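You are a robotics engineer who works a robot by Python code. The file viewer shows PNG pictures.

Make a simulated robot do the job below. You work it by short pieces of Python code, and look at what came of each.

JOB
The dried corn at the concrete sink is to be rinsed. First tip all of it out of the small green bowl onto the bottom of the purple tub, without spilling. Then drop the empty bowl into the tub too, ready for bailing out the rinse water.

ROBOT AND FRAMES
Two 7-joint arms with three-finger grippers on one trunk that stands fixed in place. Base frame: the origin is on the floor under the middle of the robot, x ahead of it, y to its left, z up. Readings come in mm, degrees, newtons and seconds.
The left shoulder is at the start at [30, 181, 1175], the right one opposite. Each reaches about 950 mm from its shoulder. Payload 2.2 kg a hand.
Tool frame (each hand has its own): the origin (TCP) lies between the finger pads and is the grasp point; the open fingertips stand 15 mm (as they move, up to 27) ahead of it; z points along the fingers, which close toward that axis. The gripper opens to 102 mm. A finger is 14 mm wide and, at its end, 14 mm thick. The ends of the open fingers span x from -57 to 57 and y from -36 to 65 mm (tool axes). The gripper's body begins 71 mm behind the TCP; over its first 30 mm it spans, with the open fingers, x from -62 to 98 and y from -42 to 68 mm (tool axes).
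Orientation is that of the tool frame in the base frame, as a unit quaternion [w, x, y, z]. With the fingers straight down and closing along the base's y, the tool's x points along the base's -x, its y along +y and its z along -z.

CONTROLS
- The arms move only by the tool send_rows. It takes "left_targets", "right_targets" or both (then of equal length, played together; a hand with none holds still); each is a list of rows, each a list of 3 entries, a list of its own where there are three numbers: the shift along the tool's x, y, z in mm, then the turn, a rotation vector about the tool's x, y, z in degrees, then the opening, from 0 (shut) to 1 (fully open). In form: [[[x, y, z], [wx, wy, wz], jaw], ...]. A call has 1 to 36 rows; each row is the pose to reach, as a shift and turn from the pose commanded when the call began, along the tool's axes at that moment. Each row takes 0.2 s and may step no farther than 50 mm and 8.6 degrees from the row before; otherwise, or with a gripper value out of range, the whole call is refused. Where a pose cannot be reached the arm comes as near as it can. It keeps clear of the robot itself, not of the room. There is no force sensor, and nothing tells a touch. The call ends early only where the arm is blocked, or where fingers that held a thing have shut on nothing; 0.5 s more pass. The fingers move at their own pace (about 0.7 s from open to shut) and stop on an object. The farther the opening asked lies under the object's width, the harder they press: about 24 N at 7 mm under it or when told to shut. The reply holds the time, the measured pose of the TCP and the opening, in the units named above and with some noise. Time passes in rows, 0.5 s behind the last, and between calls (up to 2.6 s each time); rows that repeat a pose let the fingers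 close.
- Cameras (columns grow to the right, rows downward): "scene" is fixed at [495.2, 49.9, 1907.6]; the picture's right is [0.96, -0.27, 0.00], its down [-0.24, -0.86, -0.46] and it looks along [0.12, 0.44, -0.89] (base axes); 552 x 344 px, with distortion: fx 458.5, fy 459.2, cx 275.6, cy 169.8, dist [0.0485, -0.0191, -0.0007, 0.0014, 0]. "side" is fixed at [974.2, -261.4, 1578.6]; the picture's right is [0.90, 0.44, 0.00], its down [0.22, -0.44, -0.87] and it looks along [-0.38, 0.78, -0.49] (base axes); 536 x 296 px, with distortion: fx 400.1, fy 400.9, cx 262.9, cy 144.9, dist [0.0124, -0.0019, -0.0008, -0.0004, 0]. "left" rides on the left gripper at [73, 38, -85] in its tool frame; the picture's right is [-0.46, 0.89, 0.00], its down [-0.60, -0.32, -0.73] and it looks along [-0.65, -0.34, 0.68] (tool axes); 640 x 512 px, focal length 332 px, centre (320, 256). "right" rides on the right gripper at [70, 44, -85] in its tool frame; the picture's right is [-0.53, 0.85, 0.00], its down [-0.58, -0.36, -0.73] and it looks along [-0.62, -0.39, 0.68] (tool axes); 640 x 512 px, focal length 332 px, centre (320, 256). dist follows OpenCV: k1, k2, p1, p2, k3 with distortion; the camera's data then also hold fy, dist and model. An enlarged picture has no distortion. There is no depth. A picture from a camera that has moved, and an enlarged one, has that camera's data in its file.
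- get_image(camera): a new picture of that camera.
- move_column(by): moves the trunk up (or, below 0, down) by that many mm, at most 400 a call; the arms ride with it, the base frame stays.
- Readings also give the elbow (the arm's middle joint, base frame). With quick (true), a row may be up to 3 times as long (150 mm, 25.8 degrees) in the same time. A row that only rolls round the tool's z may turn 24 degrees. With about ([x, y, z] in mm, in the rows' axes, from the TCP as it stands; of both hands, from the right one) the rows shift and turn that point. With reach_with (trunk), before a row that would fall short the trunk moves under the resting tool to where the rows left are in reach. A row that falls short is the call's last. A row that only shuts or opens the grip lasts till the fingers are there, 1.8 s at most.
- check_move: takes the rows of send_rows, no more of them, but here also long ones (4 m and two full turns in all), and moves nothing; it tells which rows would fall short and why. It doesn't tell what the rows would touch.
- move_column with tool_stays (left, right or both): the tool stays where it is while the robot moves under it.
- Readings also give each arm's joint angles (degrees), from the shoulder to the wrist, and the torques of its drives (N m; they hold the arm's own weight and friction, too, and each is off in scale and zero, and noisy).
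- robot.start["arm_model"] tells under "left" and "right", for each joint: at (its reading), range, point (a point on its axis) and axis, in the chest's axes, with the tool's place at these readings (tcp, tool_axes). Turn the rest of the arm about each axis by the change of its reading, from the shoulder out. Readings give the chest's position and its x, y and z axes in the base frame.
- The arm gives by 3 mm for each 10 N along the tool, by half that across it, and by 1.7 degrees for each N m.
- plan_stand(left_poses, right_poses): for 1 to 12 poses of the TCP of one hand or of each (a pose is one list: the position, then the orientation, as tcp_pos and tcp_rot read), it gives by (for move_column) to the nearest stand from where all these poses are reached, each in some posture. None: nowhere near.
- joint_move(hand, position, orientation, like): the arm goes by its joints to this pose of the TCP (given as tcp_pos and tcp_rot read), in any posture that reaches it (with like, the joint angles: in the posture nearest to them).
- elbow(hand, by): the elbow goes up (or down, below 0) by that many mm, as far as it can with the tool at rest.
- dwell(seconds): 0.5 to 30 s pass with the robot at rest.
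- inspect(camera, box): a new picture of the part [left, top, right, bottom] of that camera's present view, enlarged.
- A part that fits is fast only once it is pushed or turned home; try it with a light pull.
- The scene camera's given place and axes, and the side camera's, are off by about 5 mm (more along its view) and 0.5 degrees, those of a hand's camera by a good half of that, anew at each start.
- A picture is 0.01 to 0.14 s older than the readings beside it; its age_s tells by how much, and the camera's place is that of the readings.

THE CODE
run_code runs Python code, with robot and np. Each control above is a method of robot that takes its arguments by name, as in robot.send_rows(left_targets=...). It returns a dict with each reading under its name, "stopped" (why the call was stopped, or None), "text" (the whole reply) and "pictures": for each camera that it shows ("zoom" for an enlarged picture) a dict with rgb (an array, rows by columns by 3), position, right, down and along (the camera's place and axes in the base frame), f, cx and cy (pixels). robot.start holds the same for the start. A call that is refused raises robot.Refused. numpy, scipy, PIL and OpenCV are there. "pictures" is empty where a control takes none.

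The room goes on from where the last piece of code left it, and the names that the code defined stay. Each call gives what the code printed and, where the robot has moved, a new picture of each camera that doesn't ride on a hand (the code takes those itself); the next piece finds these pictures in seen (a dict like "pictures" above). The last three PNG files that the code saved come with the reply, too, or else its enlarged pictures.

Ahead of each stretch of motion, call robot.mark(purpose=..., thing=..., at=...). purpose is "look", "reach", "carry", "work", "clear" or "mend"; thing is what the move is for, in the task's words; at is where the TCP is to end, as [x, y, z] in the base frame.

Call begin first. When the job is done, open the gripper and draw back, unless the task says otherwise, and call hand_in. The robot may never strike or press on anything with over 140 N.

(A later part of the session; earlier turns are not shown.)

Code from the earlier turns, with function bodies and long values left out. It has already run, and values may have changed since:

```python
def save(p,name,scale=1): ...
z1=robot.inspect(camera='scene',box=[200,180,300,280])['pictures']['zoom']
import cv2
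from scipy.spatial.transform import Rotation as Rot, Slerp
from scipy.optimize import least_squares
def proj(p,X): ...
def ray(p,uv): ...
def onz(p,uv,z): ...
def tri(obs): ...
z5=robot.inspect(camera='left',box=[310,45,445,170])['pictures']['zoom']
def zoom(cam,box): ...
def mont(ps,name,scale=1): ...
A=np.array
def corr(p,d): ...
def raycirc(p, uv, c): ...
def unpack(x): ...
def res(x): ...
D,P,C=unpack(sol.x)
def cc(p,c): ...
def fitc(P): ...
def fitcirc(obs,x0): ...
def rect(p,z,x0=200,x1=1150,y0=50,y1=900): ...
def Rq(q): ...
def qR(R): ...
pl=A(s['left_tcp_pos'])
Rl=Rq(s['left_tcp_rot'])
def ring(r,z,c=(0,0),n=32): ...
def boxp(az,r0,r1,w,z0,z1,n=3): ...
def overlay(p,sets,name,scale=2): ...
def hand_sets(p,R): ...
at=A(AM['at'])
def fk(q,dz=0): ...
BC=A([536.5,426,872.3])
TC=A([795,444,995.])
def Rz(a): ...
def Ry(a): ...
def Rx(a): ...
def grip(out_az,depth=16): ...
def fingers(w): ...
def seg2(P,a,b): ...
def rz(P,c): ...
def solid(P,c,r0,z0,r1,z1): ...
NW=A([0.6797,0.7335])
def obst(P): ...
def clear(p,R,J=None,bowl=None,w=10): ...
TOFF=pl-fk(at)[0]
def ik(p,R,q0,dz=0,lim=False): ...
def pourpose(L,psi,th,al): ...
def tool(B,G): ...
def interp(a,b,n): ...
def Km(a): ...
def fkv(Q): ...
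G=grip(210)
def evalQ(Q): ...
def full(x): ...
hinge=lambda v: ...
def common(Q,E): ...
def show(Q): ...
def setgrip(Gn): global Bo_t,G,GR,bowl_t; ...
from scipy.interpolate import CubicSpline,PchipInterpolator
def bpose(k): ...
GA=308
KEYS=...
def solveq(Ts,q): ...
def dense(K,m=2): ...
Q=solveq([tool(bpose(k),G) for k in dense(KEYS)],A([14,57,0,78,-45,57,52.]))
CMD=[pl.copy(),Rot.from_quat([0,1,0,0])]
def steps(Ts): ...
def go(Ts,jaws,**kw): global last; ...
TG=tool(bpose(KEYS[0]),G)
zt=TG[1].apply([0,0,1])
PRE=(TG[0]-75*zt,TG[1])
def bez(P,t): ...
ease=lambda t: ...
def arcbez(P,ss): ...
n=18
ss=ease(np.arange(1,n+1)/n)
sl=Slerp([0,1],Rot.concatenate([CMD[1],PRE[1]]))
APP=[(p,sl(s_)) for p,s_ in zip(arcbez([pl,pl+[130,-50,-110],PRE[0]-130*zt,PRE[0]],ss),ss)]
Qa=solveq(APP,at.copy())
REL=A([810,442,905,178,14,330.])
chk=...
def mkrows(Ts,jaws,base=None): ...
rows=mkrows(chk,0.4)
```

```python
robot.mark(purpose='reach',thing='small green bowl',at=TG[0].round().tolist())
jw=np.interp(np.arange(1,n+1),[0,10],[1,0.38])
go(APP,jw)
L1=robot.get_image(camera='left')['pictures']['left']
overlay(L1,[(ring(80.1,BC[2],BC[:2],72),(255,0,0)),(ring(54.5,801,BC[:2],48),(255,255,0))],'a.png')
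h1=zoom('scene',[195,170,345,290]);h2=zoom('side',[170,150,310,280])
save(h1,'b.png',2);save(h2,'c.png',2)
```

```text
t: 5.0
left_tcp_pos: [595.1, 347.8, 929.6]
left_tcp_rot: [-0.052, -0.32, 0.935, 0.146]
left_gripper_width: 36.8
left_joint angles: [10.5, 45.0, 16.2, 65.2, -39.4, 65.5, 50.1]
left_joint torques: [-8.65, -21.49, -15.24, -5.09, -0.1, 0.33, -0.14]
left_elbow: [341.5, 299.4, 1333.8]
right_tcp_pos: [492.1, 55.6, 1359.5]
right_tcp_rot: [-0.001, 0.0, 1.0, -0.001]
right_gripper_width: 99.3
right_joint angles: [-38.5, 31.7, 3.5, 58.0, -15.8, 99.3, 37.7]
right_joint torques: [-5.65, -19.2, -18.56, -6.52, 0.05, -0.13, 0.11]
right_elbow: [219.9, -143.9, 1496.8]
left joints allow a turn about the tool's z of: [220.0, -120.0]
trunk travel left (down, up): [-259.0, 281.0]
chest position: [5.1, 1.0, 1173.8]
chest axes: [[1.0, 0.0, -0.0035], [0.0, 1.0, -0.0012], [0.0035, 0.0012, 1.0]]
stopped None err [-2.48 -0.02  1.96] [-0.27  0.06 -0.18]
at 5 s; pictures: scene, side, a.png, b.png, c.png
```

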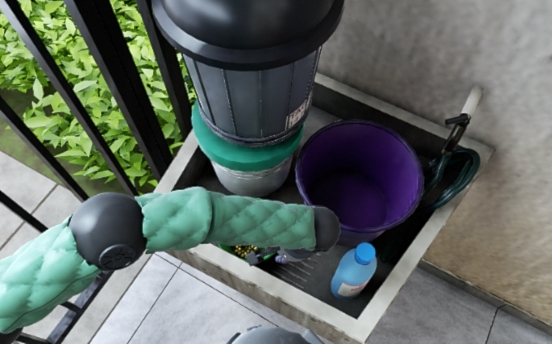

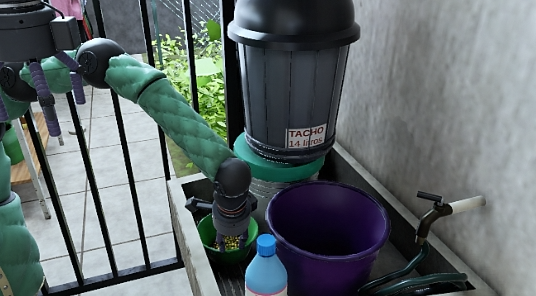

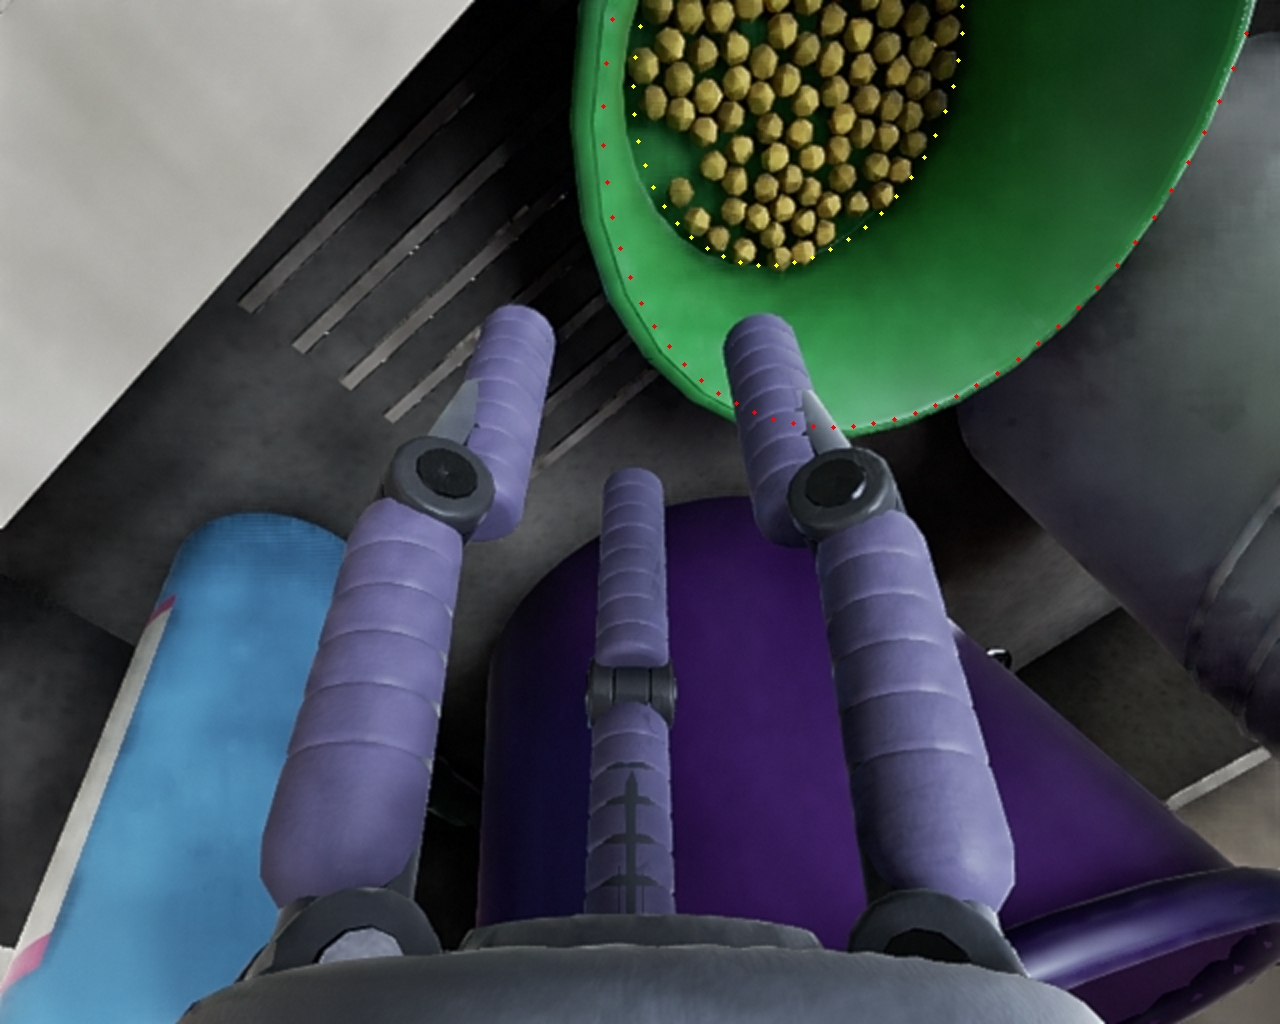

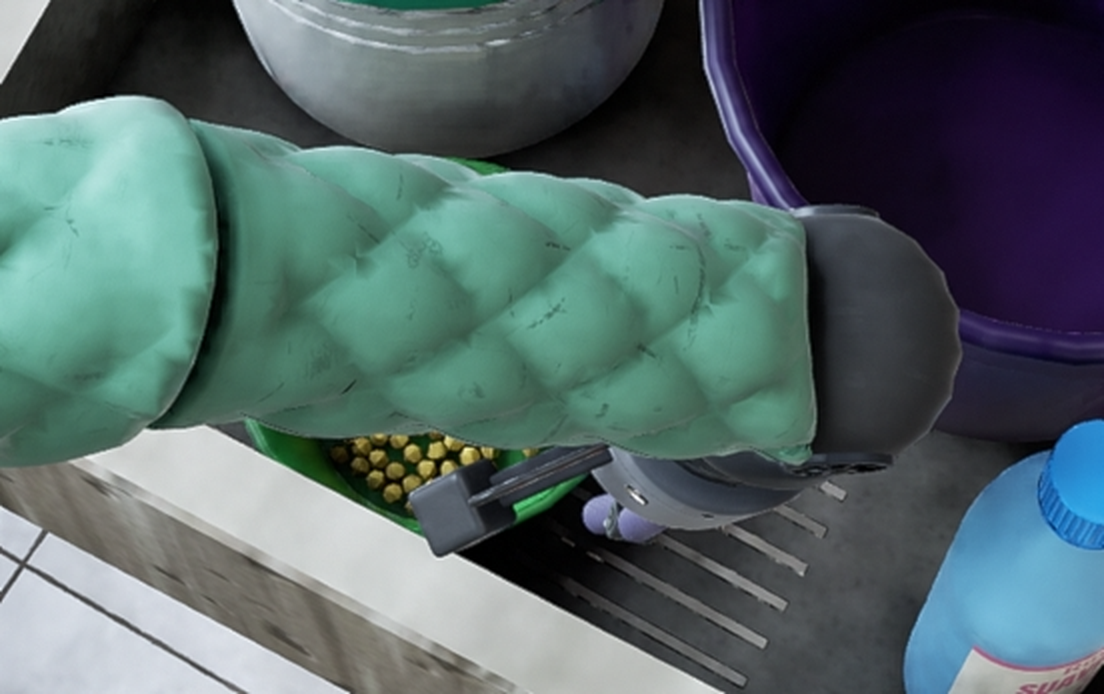

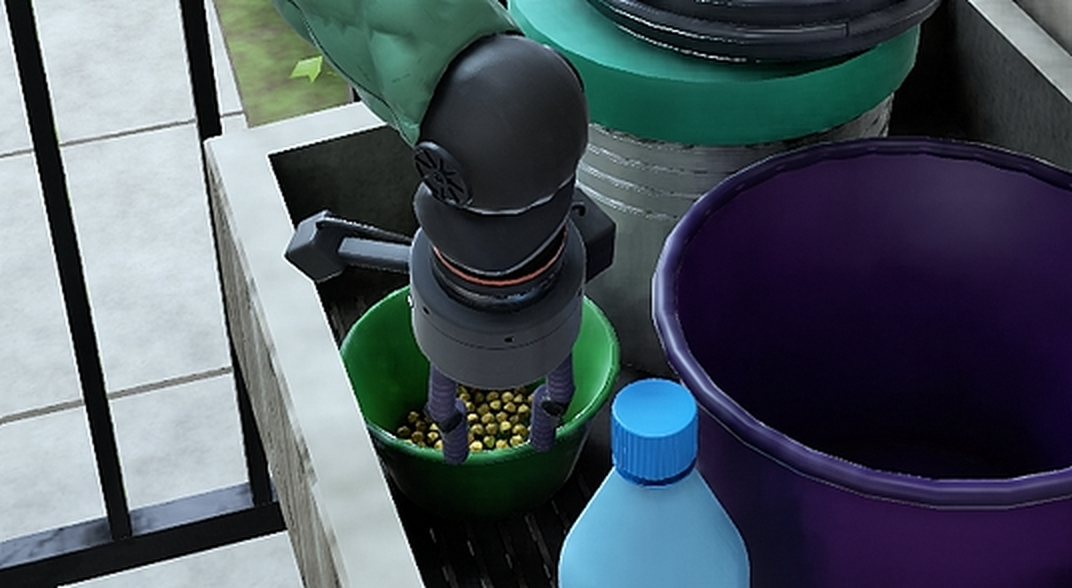

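```python
dL_t=np.r_[Rl.inv().apply(D['left'][:3]),Rl.inv().apply(D['left'][3:])]
def hc(p,R): return corr(p,np.r_[R.apply(dL_t[:3]),R.apply(dL_t[3:])])
Rm=Rq(last['left_tcp_rot']);pm=A(last['left_tcp_pos'])
uv=A([(570,110),(580,215),(603,300),(648,368),(700,406),(860,436),(950,408),(1040,350),(1130,260),(1210,140),(1256,20),(578,10)])/2
uvb=A([(625,100),(640,175),(680,235),(740,265),(800,266),(860,228),(925,145),(958,60),(634,20)])/2
for c in (L1,hc(L1,Rm)):
    print([fitc(onz(c,uv,z)) for z in(870,873,876)],fitc(onz(c,uvb,801)))
    print(tri([(c,A((681,191))/2),(cc(z5,'left'),A((506,629))/2),(cc(z1,'scene'),(333,234))]))
    r=36.8/2+7
    print(proj(c,Rm.apply([Rz(a).apply([r,0,22]) for a in(330,210,90)])+pm)*2)
    print('front wall',(onz(c,A([(470,0),(5,520)])/2,909)[:,:2]-[702,163.4])@NW)
```

```text
[array([536.99, 425.5 ,  86.14]), array([536.87, 423.21,  84.44]), array([536.75, 420.92,  82.73])] [536.96 424.31  55.21]
(array([568.8, 393. , 803.3]), array([1.8, 0.5, 1.7]))
[[535.27 348.53]
 [643.76 494.84]
 [769.34 356.76]]
front wall [-3.2  -3.29]
[array([533.95, 426.93,  87.16]), array([533.85, 424.63,  85.45]), array([533.75, 422.33,  83.75])] [533.8  425.46  55.65]
(array([567.5, 393.1, 804.7]), array([1.6, 1.1, 0.8]))
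[[532.52 358.33]
 [640.07 501.1 ]
 [762.45 365.85]]
front wall [-4.66 -4.75]
at 5 s; pictures: none, as the robot has not moved
```

```python
CMD[0]=pm.copy()
TG2=(TG[0]+0.8*Rz(GA).apply([1,0,0]),TG[1])
n=6;Ts=[(pm+(TG2[0]-pm)*s_,TG2[1]) for s_ in ease(np.arange(1,n+1)/n)]+[TG2]
go(Ts,[0.38]*n+[0])
L2=robot.get_image(camera='left')['pictures']['left']
overlay(L2,[(ring(80.1,BC[2],BC[:2],72),(255,0,0)),(ring(54.5,801,BC[:2],48),(255,255,0))],'a.png')
h2=zoom('side',[180,180,290,285])
overlay(cc(h2,'side'),[(ring(80.1,BC[2],BC[:2],72),(255,0,0))],'b.png')
```

```text
t: 7.4
left_tcp_pos: [585.1, 364.9, 856.4]
left_tcp_rot: [-0.05, -0.319, 0.935, 0.149]
left_gripper_width: 6.2
left_joint angles: [14.3, 49.7, 18.7, 63.6, -43.0, 59.2, 51.9]
left_joint torques: [-8.69, -21.6, -14.44, -3.87, 0.32, 0.54, -0.01]
left_elbow: [352.4, 310.9, 1292.9]
right_tcp_pos: [492.4, 56.4, 1358.7]
right_tcp_rot: [-0.001, 0.0, 1.0, -0.001]
right_gripper_width: 99.3
right_joint angles: [-38.5, 31.7, 3.5, 58.0, -15.8, 99.3, 37.7]
right_joint torques: [-5.56, -19.56, -18.36, -6.45, 0.04, -0.15, 0.06]
right_elbow: [218.3, -138.5, 1496.5]
left joints allow a turn about the tool's z of: [220.0, -120.0]
trunk travel left (down, up): [-259.0, 281.0]
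chest position: [5.4, 1.3, 1173.8]
chest axes: [[1.0, 0.0, -0.0037], [0.0, 1.0, -0.0015], [0.0037, 0.0015, 1.0]]
stopped None err [ 1.3  -0.55  0.09] [ 0.12 -0.02 -0.34]
at 8 s; pictures: scene, side, a.png, b.png
```

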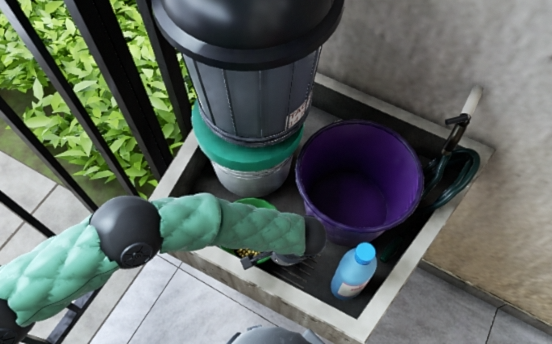

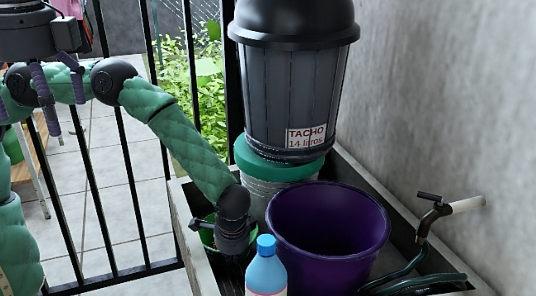

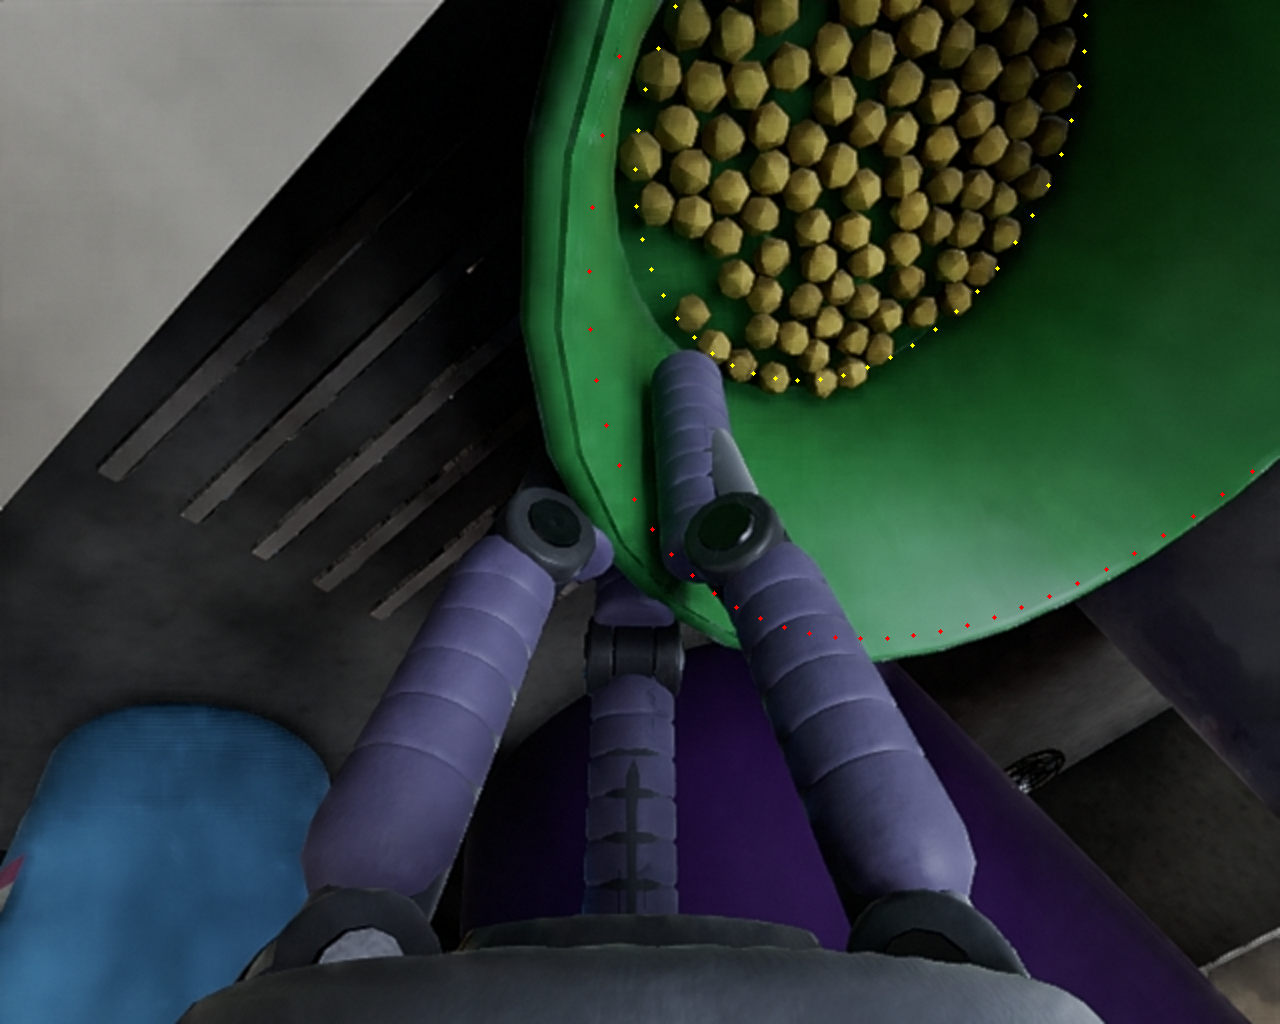

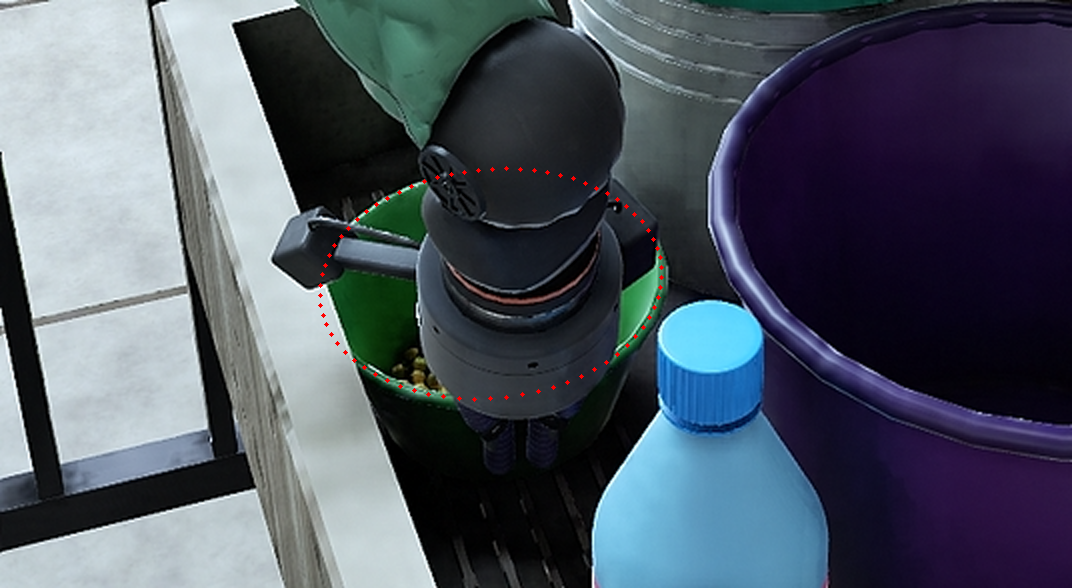

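```python
CMD[0]=CMD[0]+[1,-0.4,0]
B0=bpose(KEYS[0]);setgrip((B0[1].inv().apply(CMD[0]-B0[0]),B0[1].inv()*CMD[1]))
KEYS[1,:2]=[539,427];KEYS[2,:2]=[538,408]
PATH=PchipInterpolator(np.arange(len(KEYS)),KEYS)
def seg(path,u0,u1,n,wr=4.,prof=ease):
    uu=np.linspace(u0,u1,300);T=[tool(bpose(k),G) for k in path(uu)]
    d=[np.hypot(np.linalg.norm(b[0]-a[0]),wr*np.degrees((a[1].inv()*b[1]).magnitude())) for a,b in zip(T,T[1:])]
    L=np.r_[0,np.cumsum(d)];us=np.interp(prof(np.arange(1,n+1)/n)*L[-1],L,uu)
    return [tool(bpose(k),G) for k in path(us)],us
Ts,us=seg(PATH,0,2,8);print(steps(Ts).T)
robot.mark(purpose='carry',thing='small green bowl with the corn',at=tool(bpose(KEYS[6]),G)[0].round().tolist())
go(Ts,0)
L3=robot.get_image(camera='left')['pictures']['left']
mont([L2,L3],'a.png')
def bowl_now():
    p=A(last['left_tcp_pos']);R=Rq(last['left_tcp_rot']);Rb=R*G[1].inv();return p-Rb.apply(G[0]),Rb
def bowl_sets():
    c,Rb=bowl_now();return [(Rb.apply(ring(81,0,n=60))+c,(255,0,0)),(Rb.apply(ring(57,-75,n=40))+c,(255,255,0))]
h2=zoom('side',[170,150,300,280]);overlay(cc(h2,'side'),bowl_sets(),'b.png')
```

```text
[[ 5.1  14.52 21.73 24.52 22.87 18.6  12.09  4.19]
 [ 0.    0.    0.    1.56  2.89  2.81  2.01  0.73]]
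t: 9.7
left_tcp_pos: [575.1, 339.7, 975.4]
left_tcp_rot: [-0.036, -0.239, 0.959, 0.15]
left_gripper_width: 5.0
left_joint angles: [8.2, 35.3, 18.6, 73.6, -41.6, 63.6, 44.1]
left_joint torques: [-8.31, -19.89, -15.7, -5.95, -0.19, 0.55, -0.16]
left_elbow: [311.5, 297.8, 1379.4]
right_tcp_pos: [492.3, 56.3, 1358.8]
right_tcp_rot: [-0.001, 0.0, 1.0, -0.001]
right_gripper_width: 99.3
right_joint angles: [-38.5, 31.7, 3.4, 57.9, -15.8, 99.3, 37.7]
right_joint torques: [-5.55, -19.13, -18.51, -6.55, 0.03, -0.2, 0.07]
right_elbow: [214.9, -144.4, 1498.9]
left joints allow a turn about the tool's z of: [210.0, -130.0]
trunk travel left (down, up): [-259.0, 281.0]
chest position: [5.0, 1.1, 1173.8]
chest axes: [[1.0, 0.0, -0.0034], [0.0, 1.0, -0.0013], [0.0034, 0.0013, 1.0]]
stopped None err [0.11 0.11 1.39] [-0.16 -0.26 -0.04]
offset 0
offset 640
at 10 s; pictures: scene, side, a.png, b.png
```

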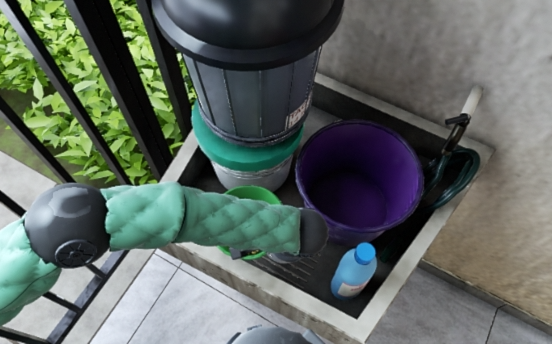

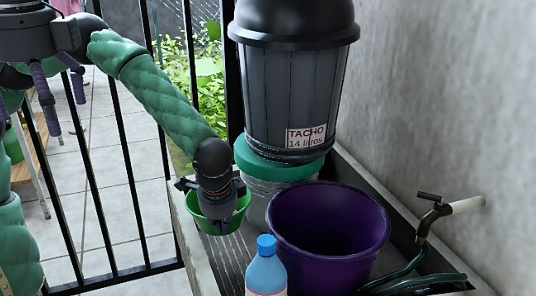

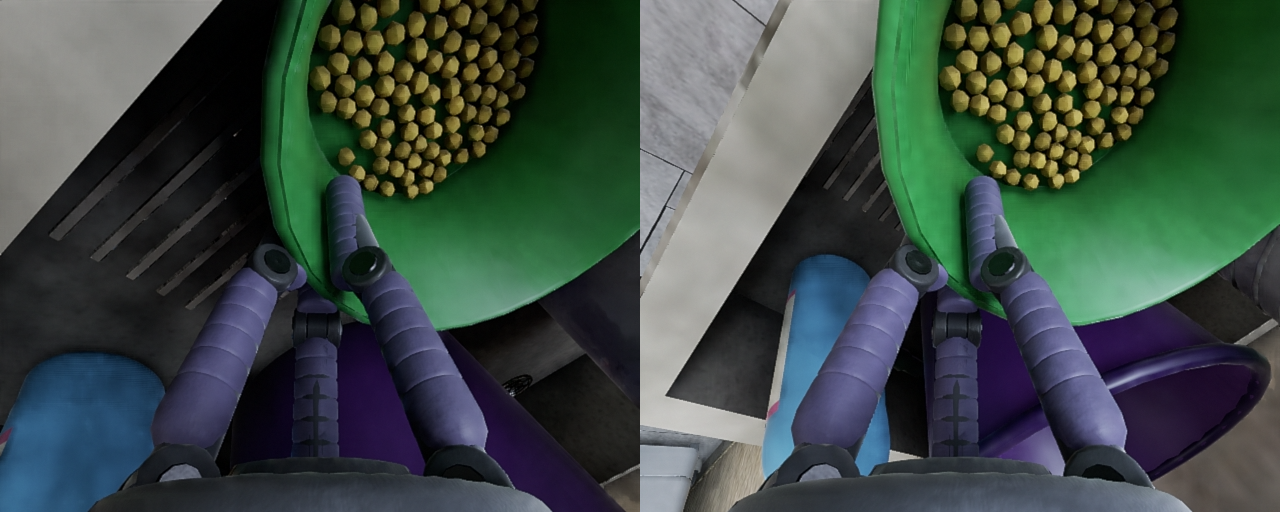

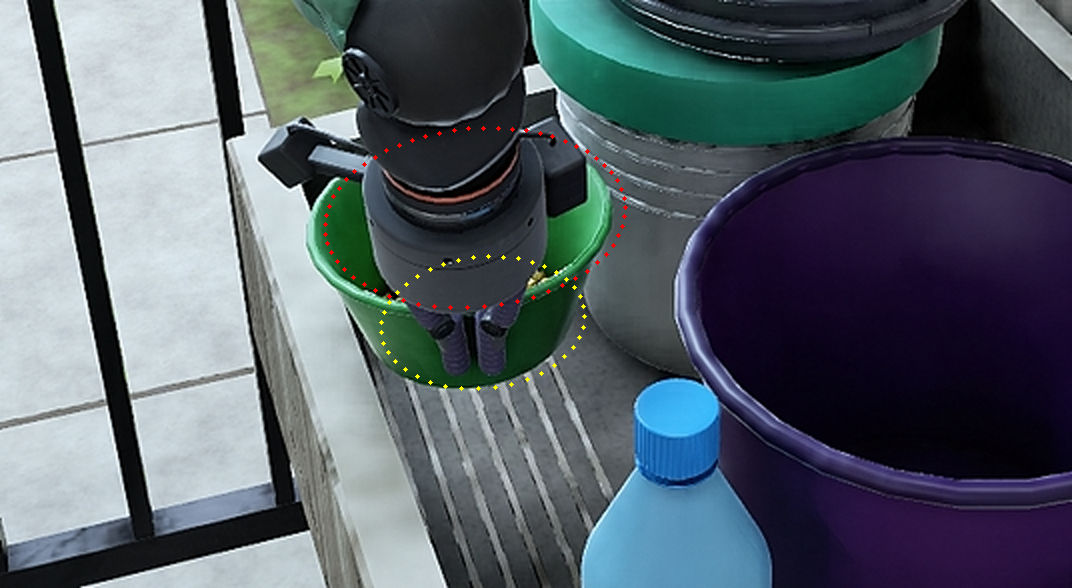

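```python
h1=zoom('scene',[205,170,305,275]);h2=zoom('side',[175,160,265,245]);L4=robot.get_image(camera='left')['pictures']['left']
def gmask(p):
    hsv=cv2.cvtColor(np.array(p['rgb']).astype(np.uint8),cv2.COLOR_RGB2HSV)
    return ((hsv[...,0]>50)&(hsv[...,0]<74)&(hsv[...,1]>100)&(hsv[...,2]>18)).astype(np.uint8)
save(h1,'a.png',2);save(h2,'b.png',2);save(L4,'c.png',2)
```

```text
at 10 s; pictures: a.png, b.png, c.png
```

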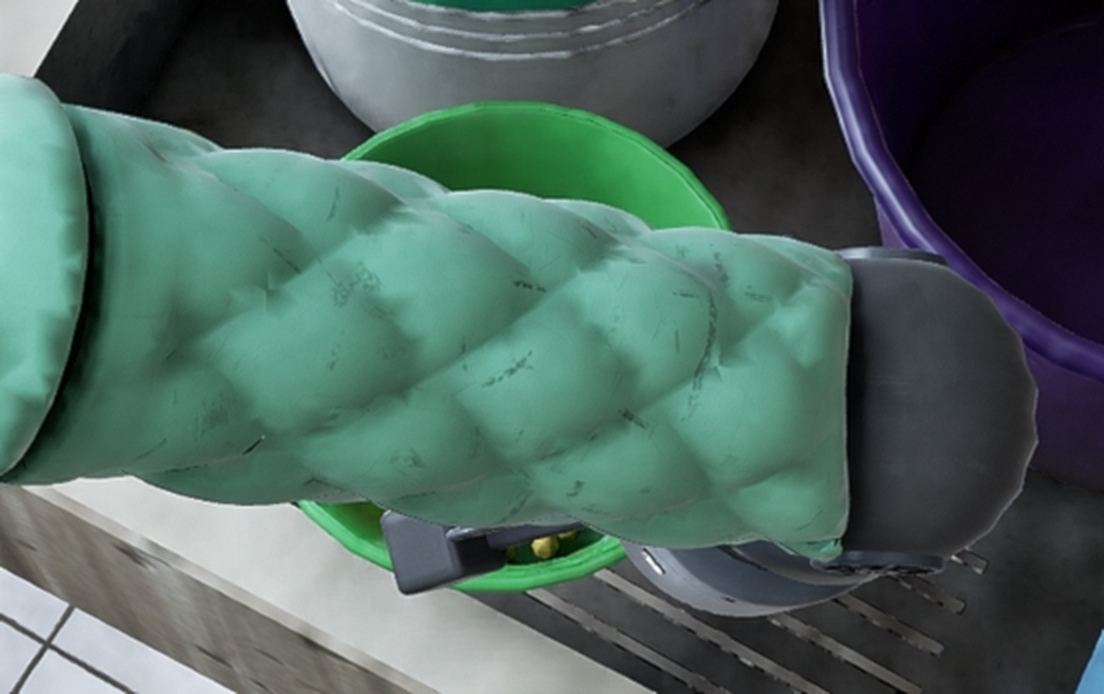

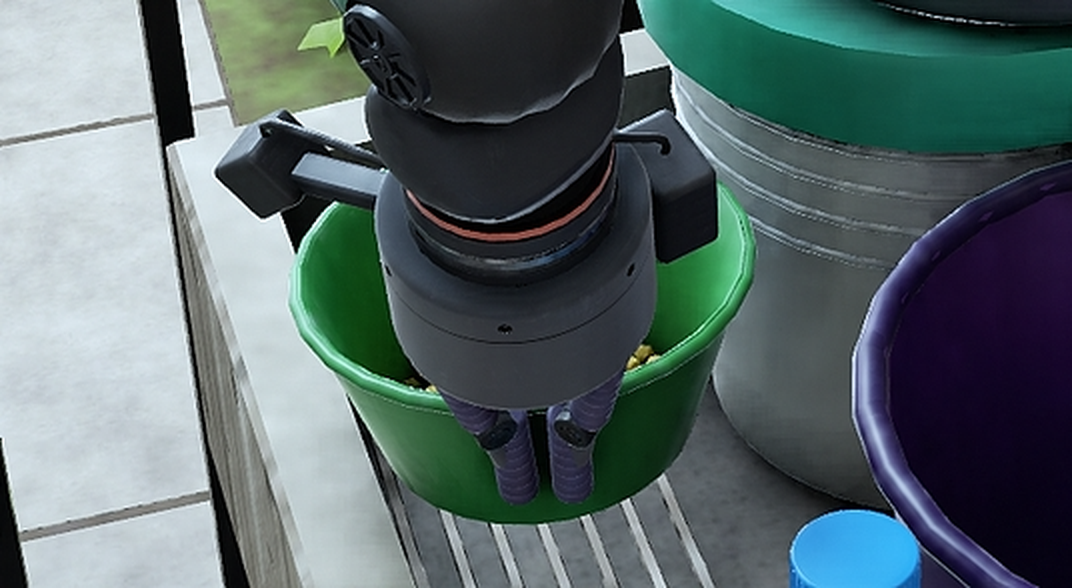

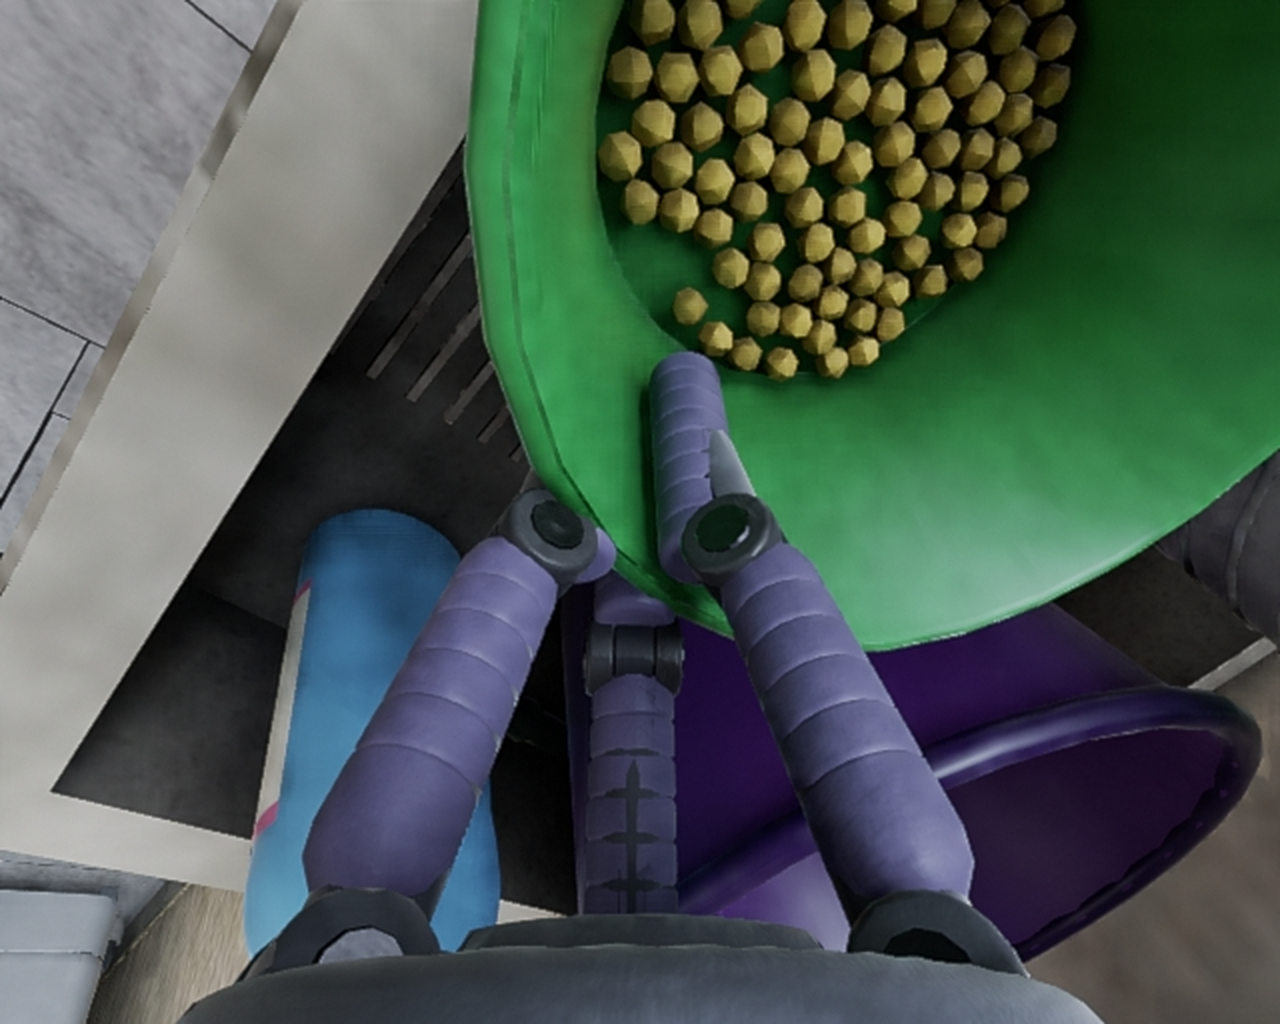

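```python
def inframe(p,c,R):
    q=dict(p);q['position']=R.inv().apply(p['position']-c)
    for k in('right','down','along'): q[k]=R.inv().apply(p[k])
    return q
def fitbowl(obs):
    c0,R0=bowl_now()
    def f(x):
        R=Rot.from_rotvec(np.radians(R0.apply([x[3],x[4],0])))*R0
        return np.concatenate([w*(raycirc(inframe(p,c0+x[:3],R),uv,A([0,0,0,80.3]))-2.5) for p,uv,w in obs])
    r=least_squares(f,np.zeros(5));x=r.x;print('fit',x,'res',r.fun.round(1))
    return c0+x[:3],Rot.from_rotvec(np.radians(R0.apply([x[3],x[4],0])))*R0
c,Rb=fitbowl([(cc(h1,'scene'),A([(345,158),(410,120),(480,101),(545,102),(610,119),(680,163),(725,218),(300,506),(350,550),(470,591),(530,590),(600,570)])/2,1),
 (cc(h2,'side'),A([(330,208),(300,250),(289,300),(305,345),(345,380),(420,410),(640,390),(700,355),(742,302),(755,250),(745,210),(722,184)])/2,1),
 (L4,A([(478,10),(465,150),(482,330),(530,460),(880,651),(990,625),(1130,558),(1270,455)])/2,0.5)])
pm=A(last['left_tcp_pos']);Rm=Rq(last['left_tcp_rot'])
v=Rb.inv().apply(pm-c);a=np.degrees(np.arctan2(v[1],v[0]));Rb=Rb*Rz(a)
Gold=G;Gn=(Rb.inv().apply(pm-c),Rb.inv()*Rm)
print(a,Gn[0],Gold[0],'bowl turn in tool axes',np.degrees((Gn[1].inv()*Gold[1]).as_rotvec()),'axis',Rb.apply([0,0,1]))
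print('diff L3/L4',np.abs(L3['rgb'].astype(float)-L4['rgb']).mean())
```

```text
fit [-5.91 -6.86 -1.33  1.41 -0.2 ] res [ 0.2  0.4  0.8  0.3 -0.  -0.8 -1.5  0.  -0.1 -0.5 -0.5 -1.  -0.4 -0.9 -0.5 -0.1 -0.4 -0.   0.9  0.8 -0.6 -0.7 -0.  -0.6  0.8  1.1  1.4  1.4  1.
  0.7  0.3  0.1]
6.603697269093684 [ 74.93  -0.   -15.15] [ 77.76   0.54 -15.99] bowl turn in tool axes [ 0.28  0.72 -6.71] axis [-0.03 -0.01  1.  ]
diff L3/L4 4.670189412434896
at 10 s; pictures: none, as the robot has not moved
```

```python
setgrip(Gn)
def tokey(T,gref):
    Rb=T[1]*G[1].inv();c=T[0]-Rb.apply(G[0]);h=Rb.apply([0,0,1])
    th=np.degrees(np.arccos(h[2]));psi=np.degrees(np.arctan2(h[1],h[0]))%360
    u=((Rz(psi)*Ry(th)).inv()*Rb).apply([1,0,0]);g=np.degrees(np.arctan2(u[1],u[0]))+psi
    g+=360*round((gref-g)/360);return np.r_[c,g,th,psi]
def ik(p,R,q0,dz=0,lim=False):
    def f(q):
        a,M,_=fk(q,dz)
        return np.r_[a+TOFF-p,300*(Rot.from_matrix(M)*R.inv()).as_rotvec(),0.002*(q-q0),0.05*(q[2]-Q3)]
    r=least_squares(f,q0,xtol=1e-6,ftol=1e-6,max_nfev=40);return r.x,np.linalg.norm(r.fun[:6])
Q3=18
K2=KEYS[2:].copy();K2[:,3]+=5;K2[0]=tokey(CMD,300);print(K2[0])
Q=solveq([tool(bpose(k),G) for k in dense(K2)],A(last['left_joint angles']));show(Q)
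print(robot.check_move(left_targets=mkrows([tool(bpose(k),G) for k in dense(K2)[1:]],0))['text'])
```

```text
[532.09 401.14 988.68 304.6    1.42 199.92]
0 [  8.  36.  18.  74. -42.  64.  44.] bc [532. 401. 989.] th 1 psi 200 al -105 lip [457. 374. 987.] 6:bowl/front 30:bowl/bucket 43:bowl/tub
1 [  4.  30.  18.  79. -43.  64.  33.] bc [ 543.  391. 1036.] th 0 psi 231 al -59 lip [ 493.  329. 1036.] 36:bowl/bucket 48:bowl/tub 52:bowl/front
2 [  2.  24.  18.  84. -45.  62.  19.] bc [ 562.  385. 1070.] th 0 psi 295 al 22 lip [ 565.  378. 1150.] 44:bowl/tub 53:bowl/bucket 66:bowl/bin
3 [  2.  20.  18.  87. -46.  57.   0.] bc [ 593.  383. 1094.] th 0 psi 275 al 22 lip [ 593.  375. 1174.] 26:bowl/tub 58:bowl/bucket 62:bowl/bin
4 [  4.  18.  18.  87. -44.  51. -23.] bc [ 632.  382. 1106.] th 0 psi 255 al 22 lip [ 630.  374. 1186.] 29:bowl/tub 63:bowl/bin 67:bowl/bucket
5 [  8.  19.  18.  82. -38.  46. -50.] bc [ 676.  386. 1106.] th 0 psi 237 al 23 lip [ 672.  378. 1186.] 29:bowl/tub 54:bowl/bottle 67:bowl/bin
6 [ 12.  23.  18.  73. -27.  46. -79.] bc [ 718.  392. 1106.] th 0 psi 221 al 24 lip [ 712.  386. 1186.] 29:bowl/tub 50:bowl/bottle 55:cam/bin
7 [ 14.  27.  18.  66. -25.  45. -97.] bc [ 750.  398. 1102.] th 5 psi 245 al 62 lip [ 716.  326. 1094.] 26:bowl/tub 47:cam/bin 52:fing/tub
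8 [  15.   30.   18.   64.  -32.   40. -108.] bc [ 772.  405. 1092.] th 15 psi 245 al 74 lip [ 739.  335. 1071.] 47:bowl/tub 50:fing/tub 57:bowl/bottle
9 [  16.   32.   18.   64.  -45.   34. -112.] bc [ 785.  413. 1076.] th 27 psi 245 al 86 lip [ 755.  349. 1039.] 44:bowl/tub 56:fing/tub 69:body/bin
10 [  16.   34.   18.   65.  -69.   30. -107.] bc [ 793.  422. 1056.] th 42 psi 245 al 98 lip [ 768.  368. 1002.] 39:bowl/tub 58:fing/tub 62:body/bin
11 [  16.   37.   18.   64.  -91.   32. -104.] bc [ 799.  436. 1038.] th 57 psi 245 al 112 lip [780. 396. 972.] 41:bowl/tub 56:fing/tub 57:body/bin
12 [  15.   40.   18.   65. -109.   39. -102.] bc [ 802.  445. 1026.] th 70 psi 245 al 123 lip [790. 420. 951.] 31:bowl/tub 49:box/tub 59:fing/tub
13 [  14.   42.   18.   67. -121.   48.  -99.] bc [ 800.  446. 1020.] th 81 psi 245 al 130 lip [795. 434. 941.] 32:bowl/tub 42:box/tub 61:body/tub
14 [  13.   44.   18.   69. -129.   57.  -98.] bc [ 797.  446. 1018.] th 90 psi 245 al 134 lip [797. 446. 938.] 32:bowl/tub 33:box/tub 52:body/tub
15 [  12.   45.   18.   71. -136.   66.  -96.] bc [ 793.  439. 1021.] th 98 psi 245 al 136 lip [798. 449. 942.] 25:box/tub 40:bowl/tub 44:body/tub
16 [  11.   46.   18.   74. -141.   73.  -94.] bc [ 788.  429. 1028.] th 105 psi 244 al 137 lip [797. 448. 951.] 21:box/tub 39:cam/bottle 40:body/tub
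17 [  11.   47.   18.   75. -145.   79.  -93.] bc [ 784.  423. 1036.] th 110 psi 243 al 137 lip [797. 447. 961.] 21:box/tub 27:cam/bottle 39:body/tub
18 [  11.   48.   18.   76. -148.   84.  -92.] bc [ 781.  417. 1046.] th 115 psi 243 al 137 lip [796. 447. 973.] 21:cam/bottle 25:box/tub 42:body/tub
19 [  11.   48.   18.   77. -151.   89.  -93.] bc [ 778.  411. 1056.] th 120 psi 243 al 138 lip [796. 447. 987.] 17:cam/bottle 30:box/tub 46:body/tub
20 [  11.   49.   18.   77. -154.   94.  -94.] bc [ 775.  406. 1068.] th 125 psi 243 al 138 lip [ 796.  447. 1002.] 16:cam/bottle 35:box/tub 48:body/bottle
every row is in reach
at 10 s; pictures: scene, side
```

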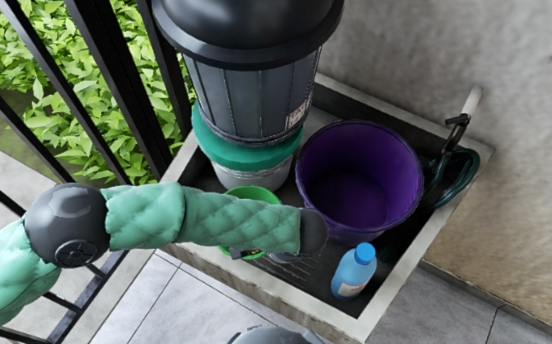

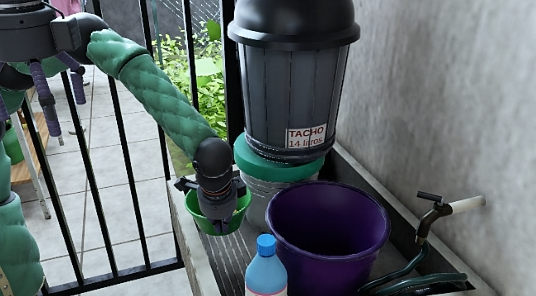

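```python
K2[7]=[797,446,1018,109,90,243]
K2[8]=[786,429,1028,103,105,241]
K2[9]=[778,418,1046,102,115,240]
K2[10]=[772,410,1064,101,123,240]
PATH=PchipInterpolator(np.arange(len(K2)),K2)
def trap(t,a=0.22):
    tt=np.linspace(0,1,500);v=np.minimum(ease(tt/a),ease((1-tt)/a))+0.05;c=np.cumsum(v);c=(c-c[0])/(c[-1]-c[0]);return np.interp(t,tt,c)
Ts,us=seg(PATH,0,4,26,prof=trap);print(steps(Ts).T)
assert steps(Ts)[:,1].max()<8.4
go(Ts,0)
L5=robot.get_image(camera='left')['pictures']['left']
mont([L4,L5],'a.png')
h1=zoom('scene',[275,100,445,260]);h2=zoom('side',[235,90,415,260])
tubs=[(ring(134,995,TC[:2],72),(0,255,255))]
overlay(cc(h1,'scene'),bowl_sets()+tubs,'b.png');overlay(cc(h2,'side'),bowl_sets()+tubs,'c.png')
```

```text
[[ 1.59  4.51  9.24 14.05 17.06 17.   14.54 11.32  9.71  9.08  8.61  8.35  8.55 10.25 12.85 14.6  15.7  16.21 16.23 17.05 16.78 14.43 10.51  6.32
   2.9   1.  ]
 [ 0.4   1.14  2.44  3.97  5.39  6.3   6.74  7.12  7.27  7.32  7.35  7.37  7.36  7.22  6.96  6.74  6.58  6.51  6.49  6.34  6.32  5.77  4.49  2.85
   1.35  0.47]]
t: 15.5
left_tcp_pos: [700.6, 419.6, 1070.4]
left_tcp_rot: [0.058, 0.789, 0.571, 0.219]
left_gripper_width: 5.0
left_joint angles: [14.9, 34.8, 6.6, 71.7, -32.9, 38.4, -106.6]
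left_joint torques: [-7.77, -21.39, -17.1, -7.61, 0.06, -1.03, -0.1]
left_elbow: [278.1, 334.5, 1405.0]
right_tcp_pos: [492.3, 56.2, 1358.8]
right_tcp_rot: [-0.001, 0.0, 1.0, -0.001]
right_gripper_width: 99.3
right_joint angles: [-38.5, 31.6, 3.5, 58.0, -15.8, 99.3, 37.6]
right_joint torques: [-5.6, -18.58, -18.8, -6.82, 0.05, -0.13, 0.09]
right_elbow: [215.5, -142.0, 1498.6]
left joints allow a turn about the tool's z of: [60.0, -280.0]
trunk travel left (down, up): [-259.0, 281.0]
chest position: [5.2, 1.4, 1173.8]
chest axes: [[1.0, 0.0, -0.0036], [0.0, 1.0, -0.0015], [0.0036, 0.0015, 1.0]]
stopped None err [ 0.65 -1.31 -1.62] [-0.01 -0.12 -0.03]
offset 0
offset 640
at 16 s; pictures: scene, side, a.png, b.png, c.png
```

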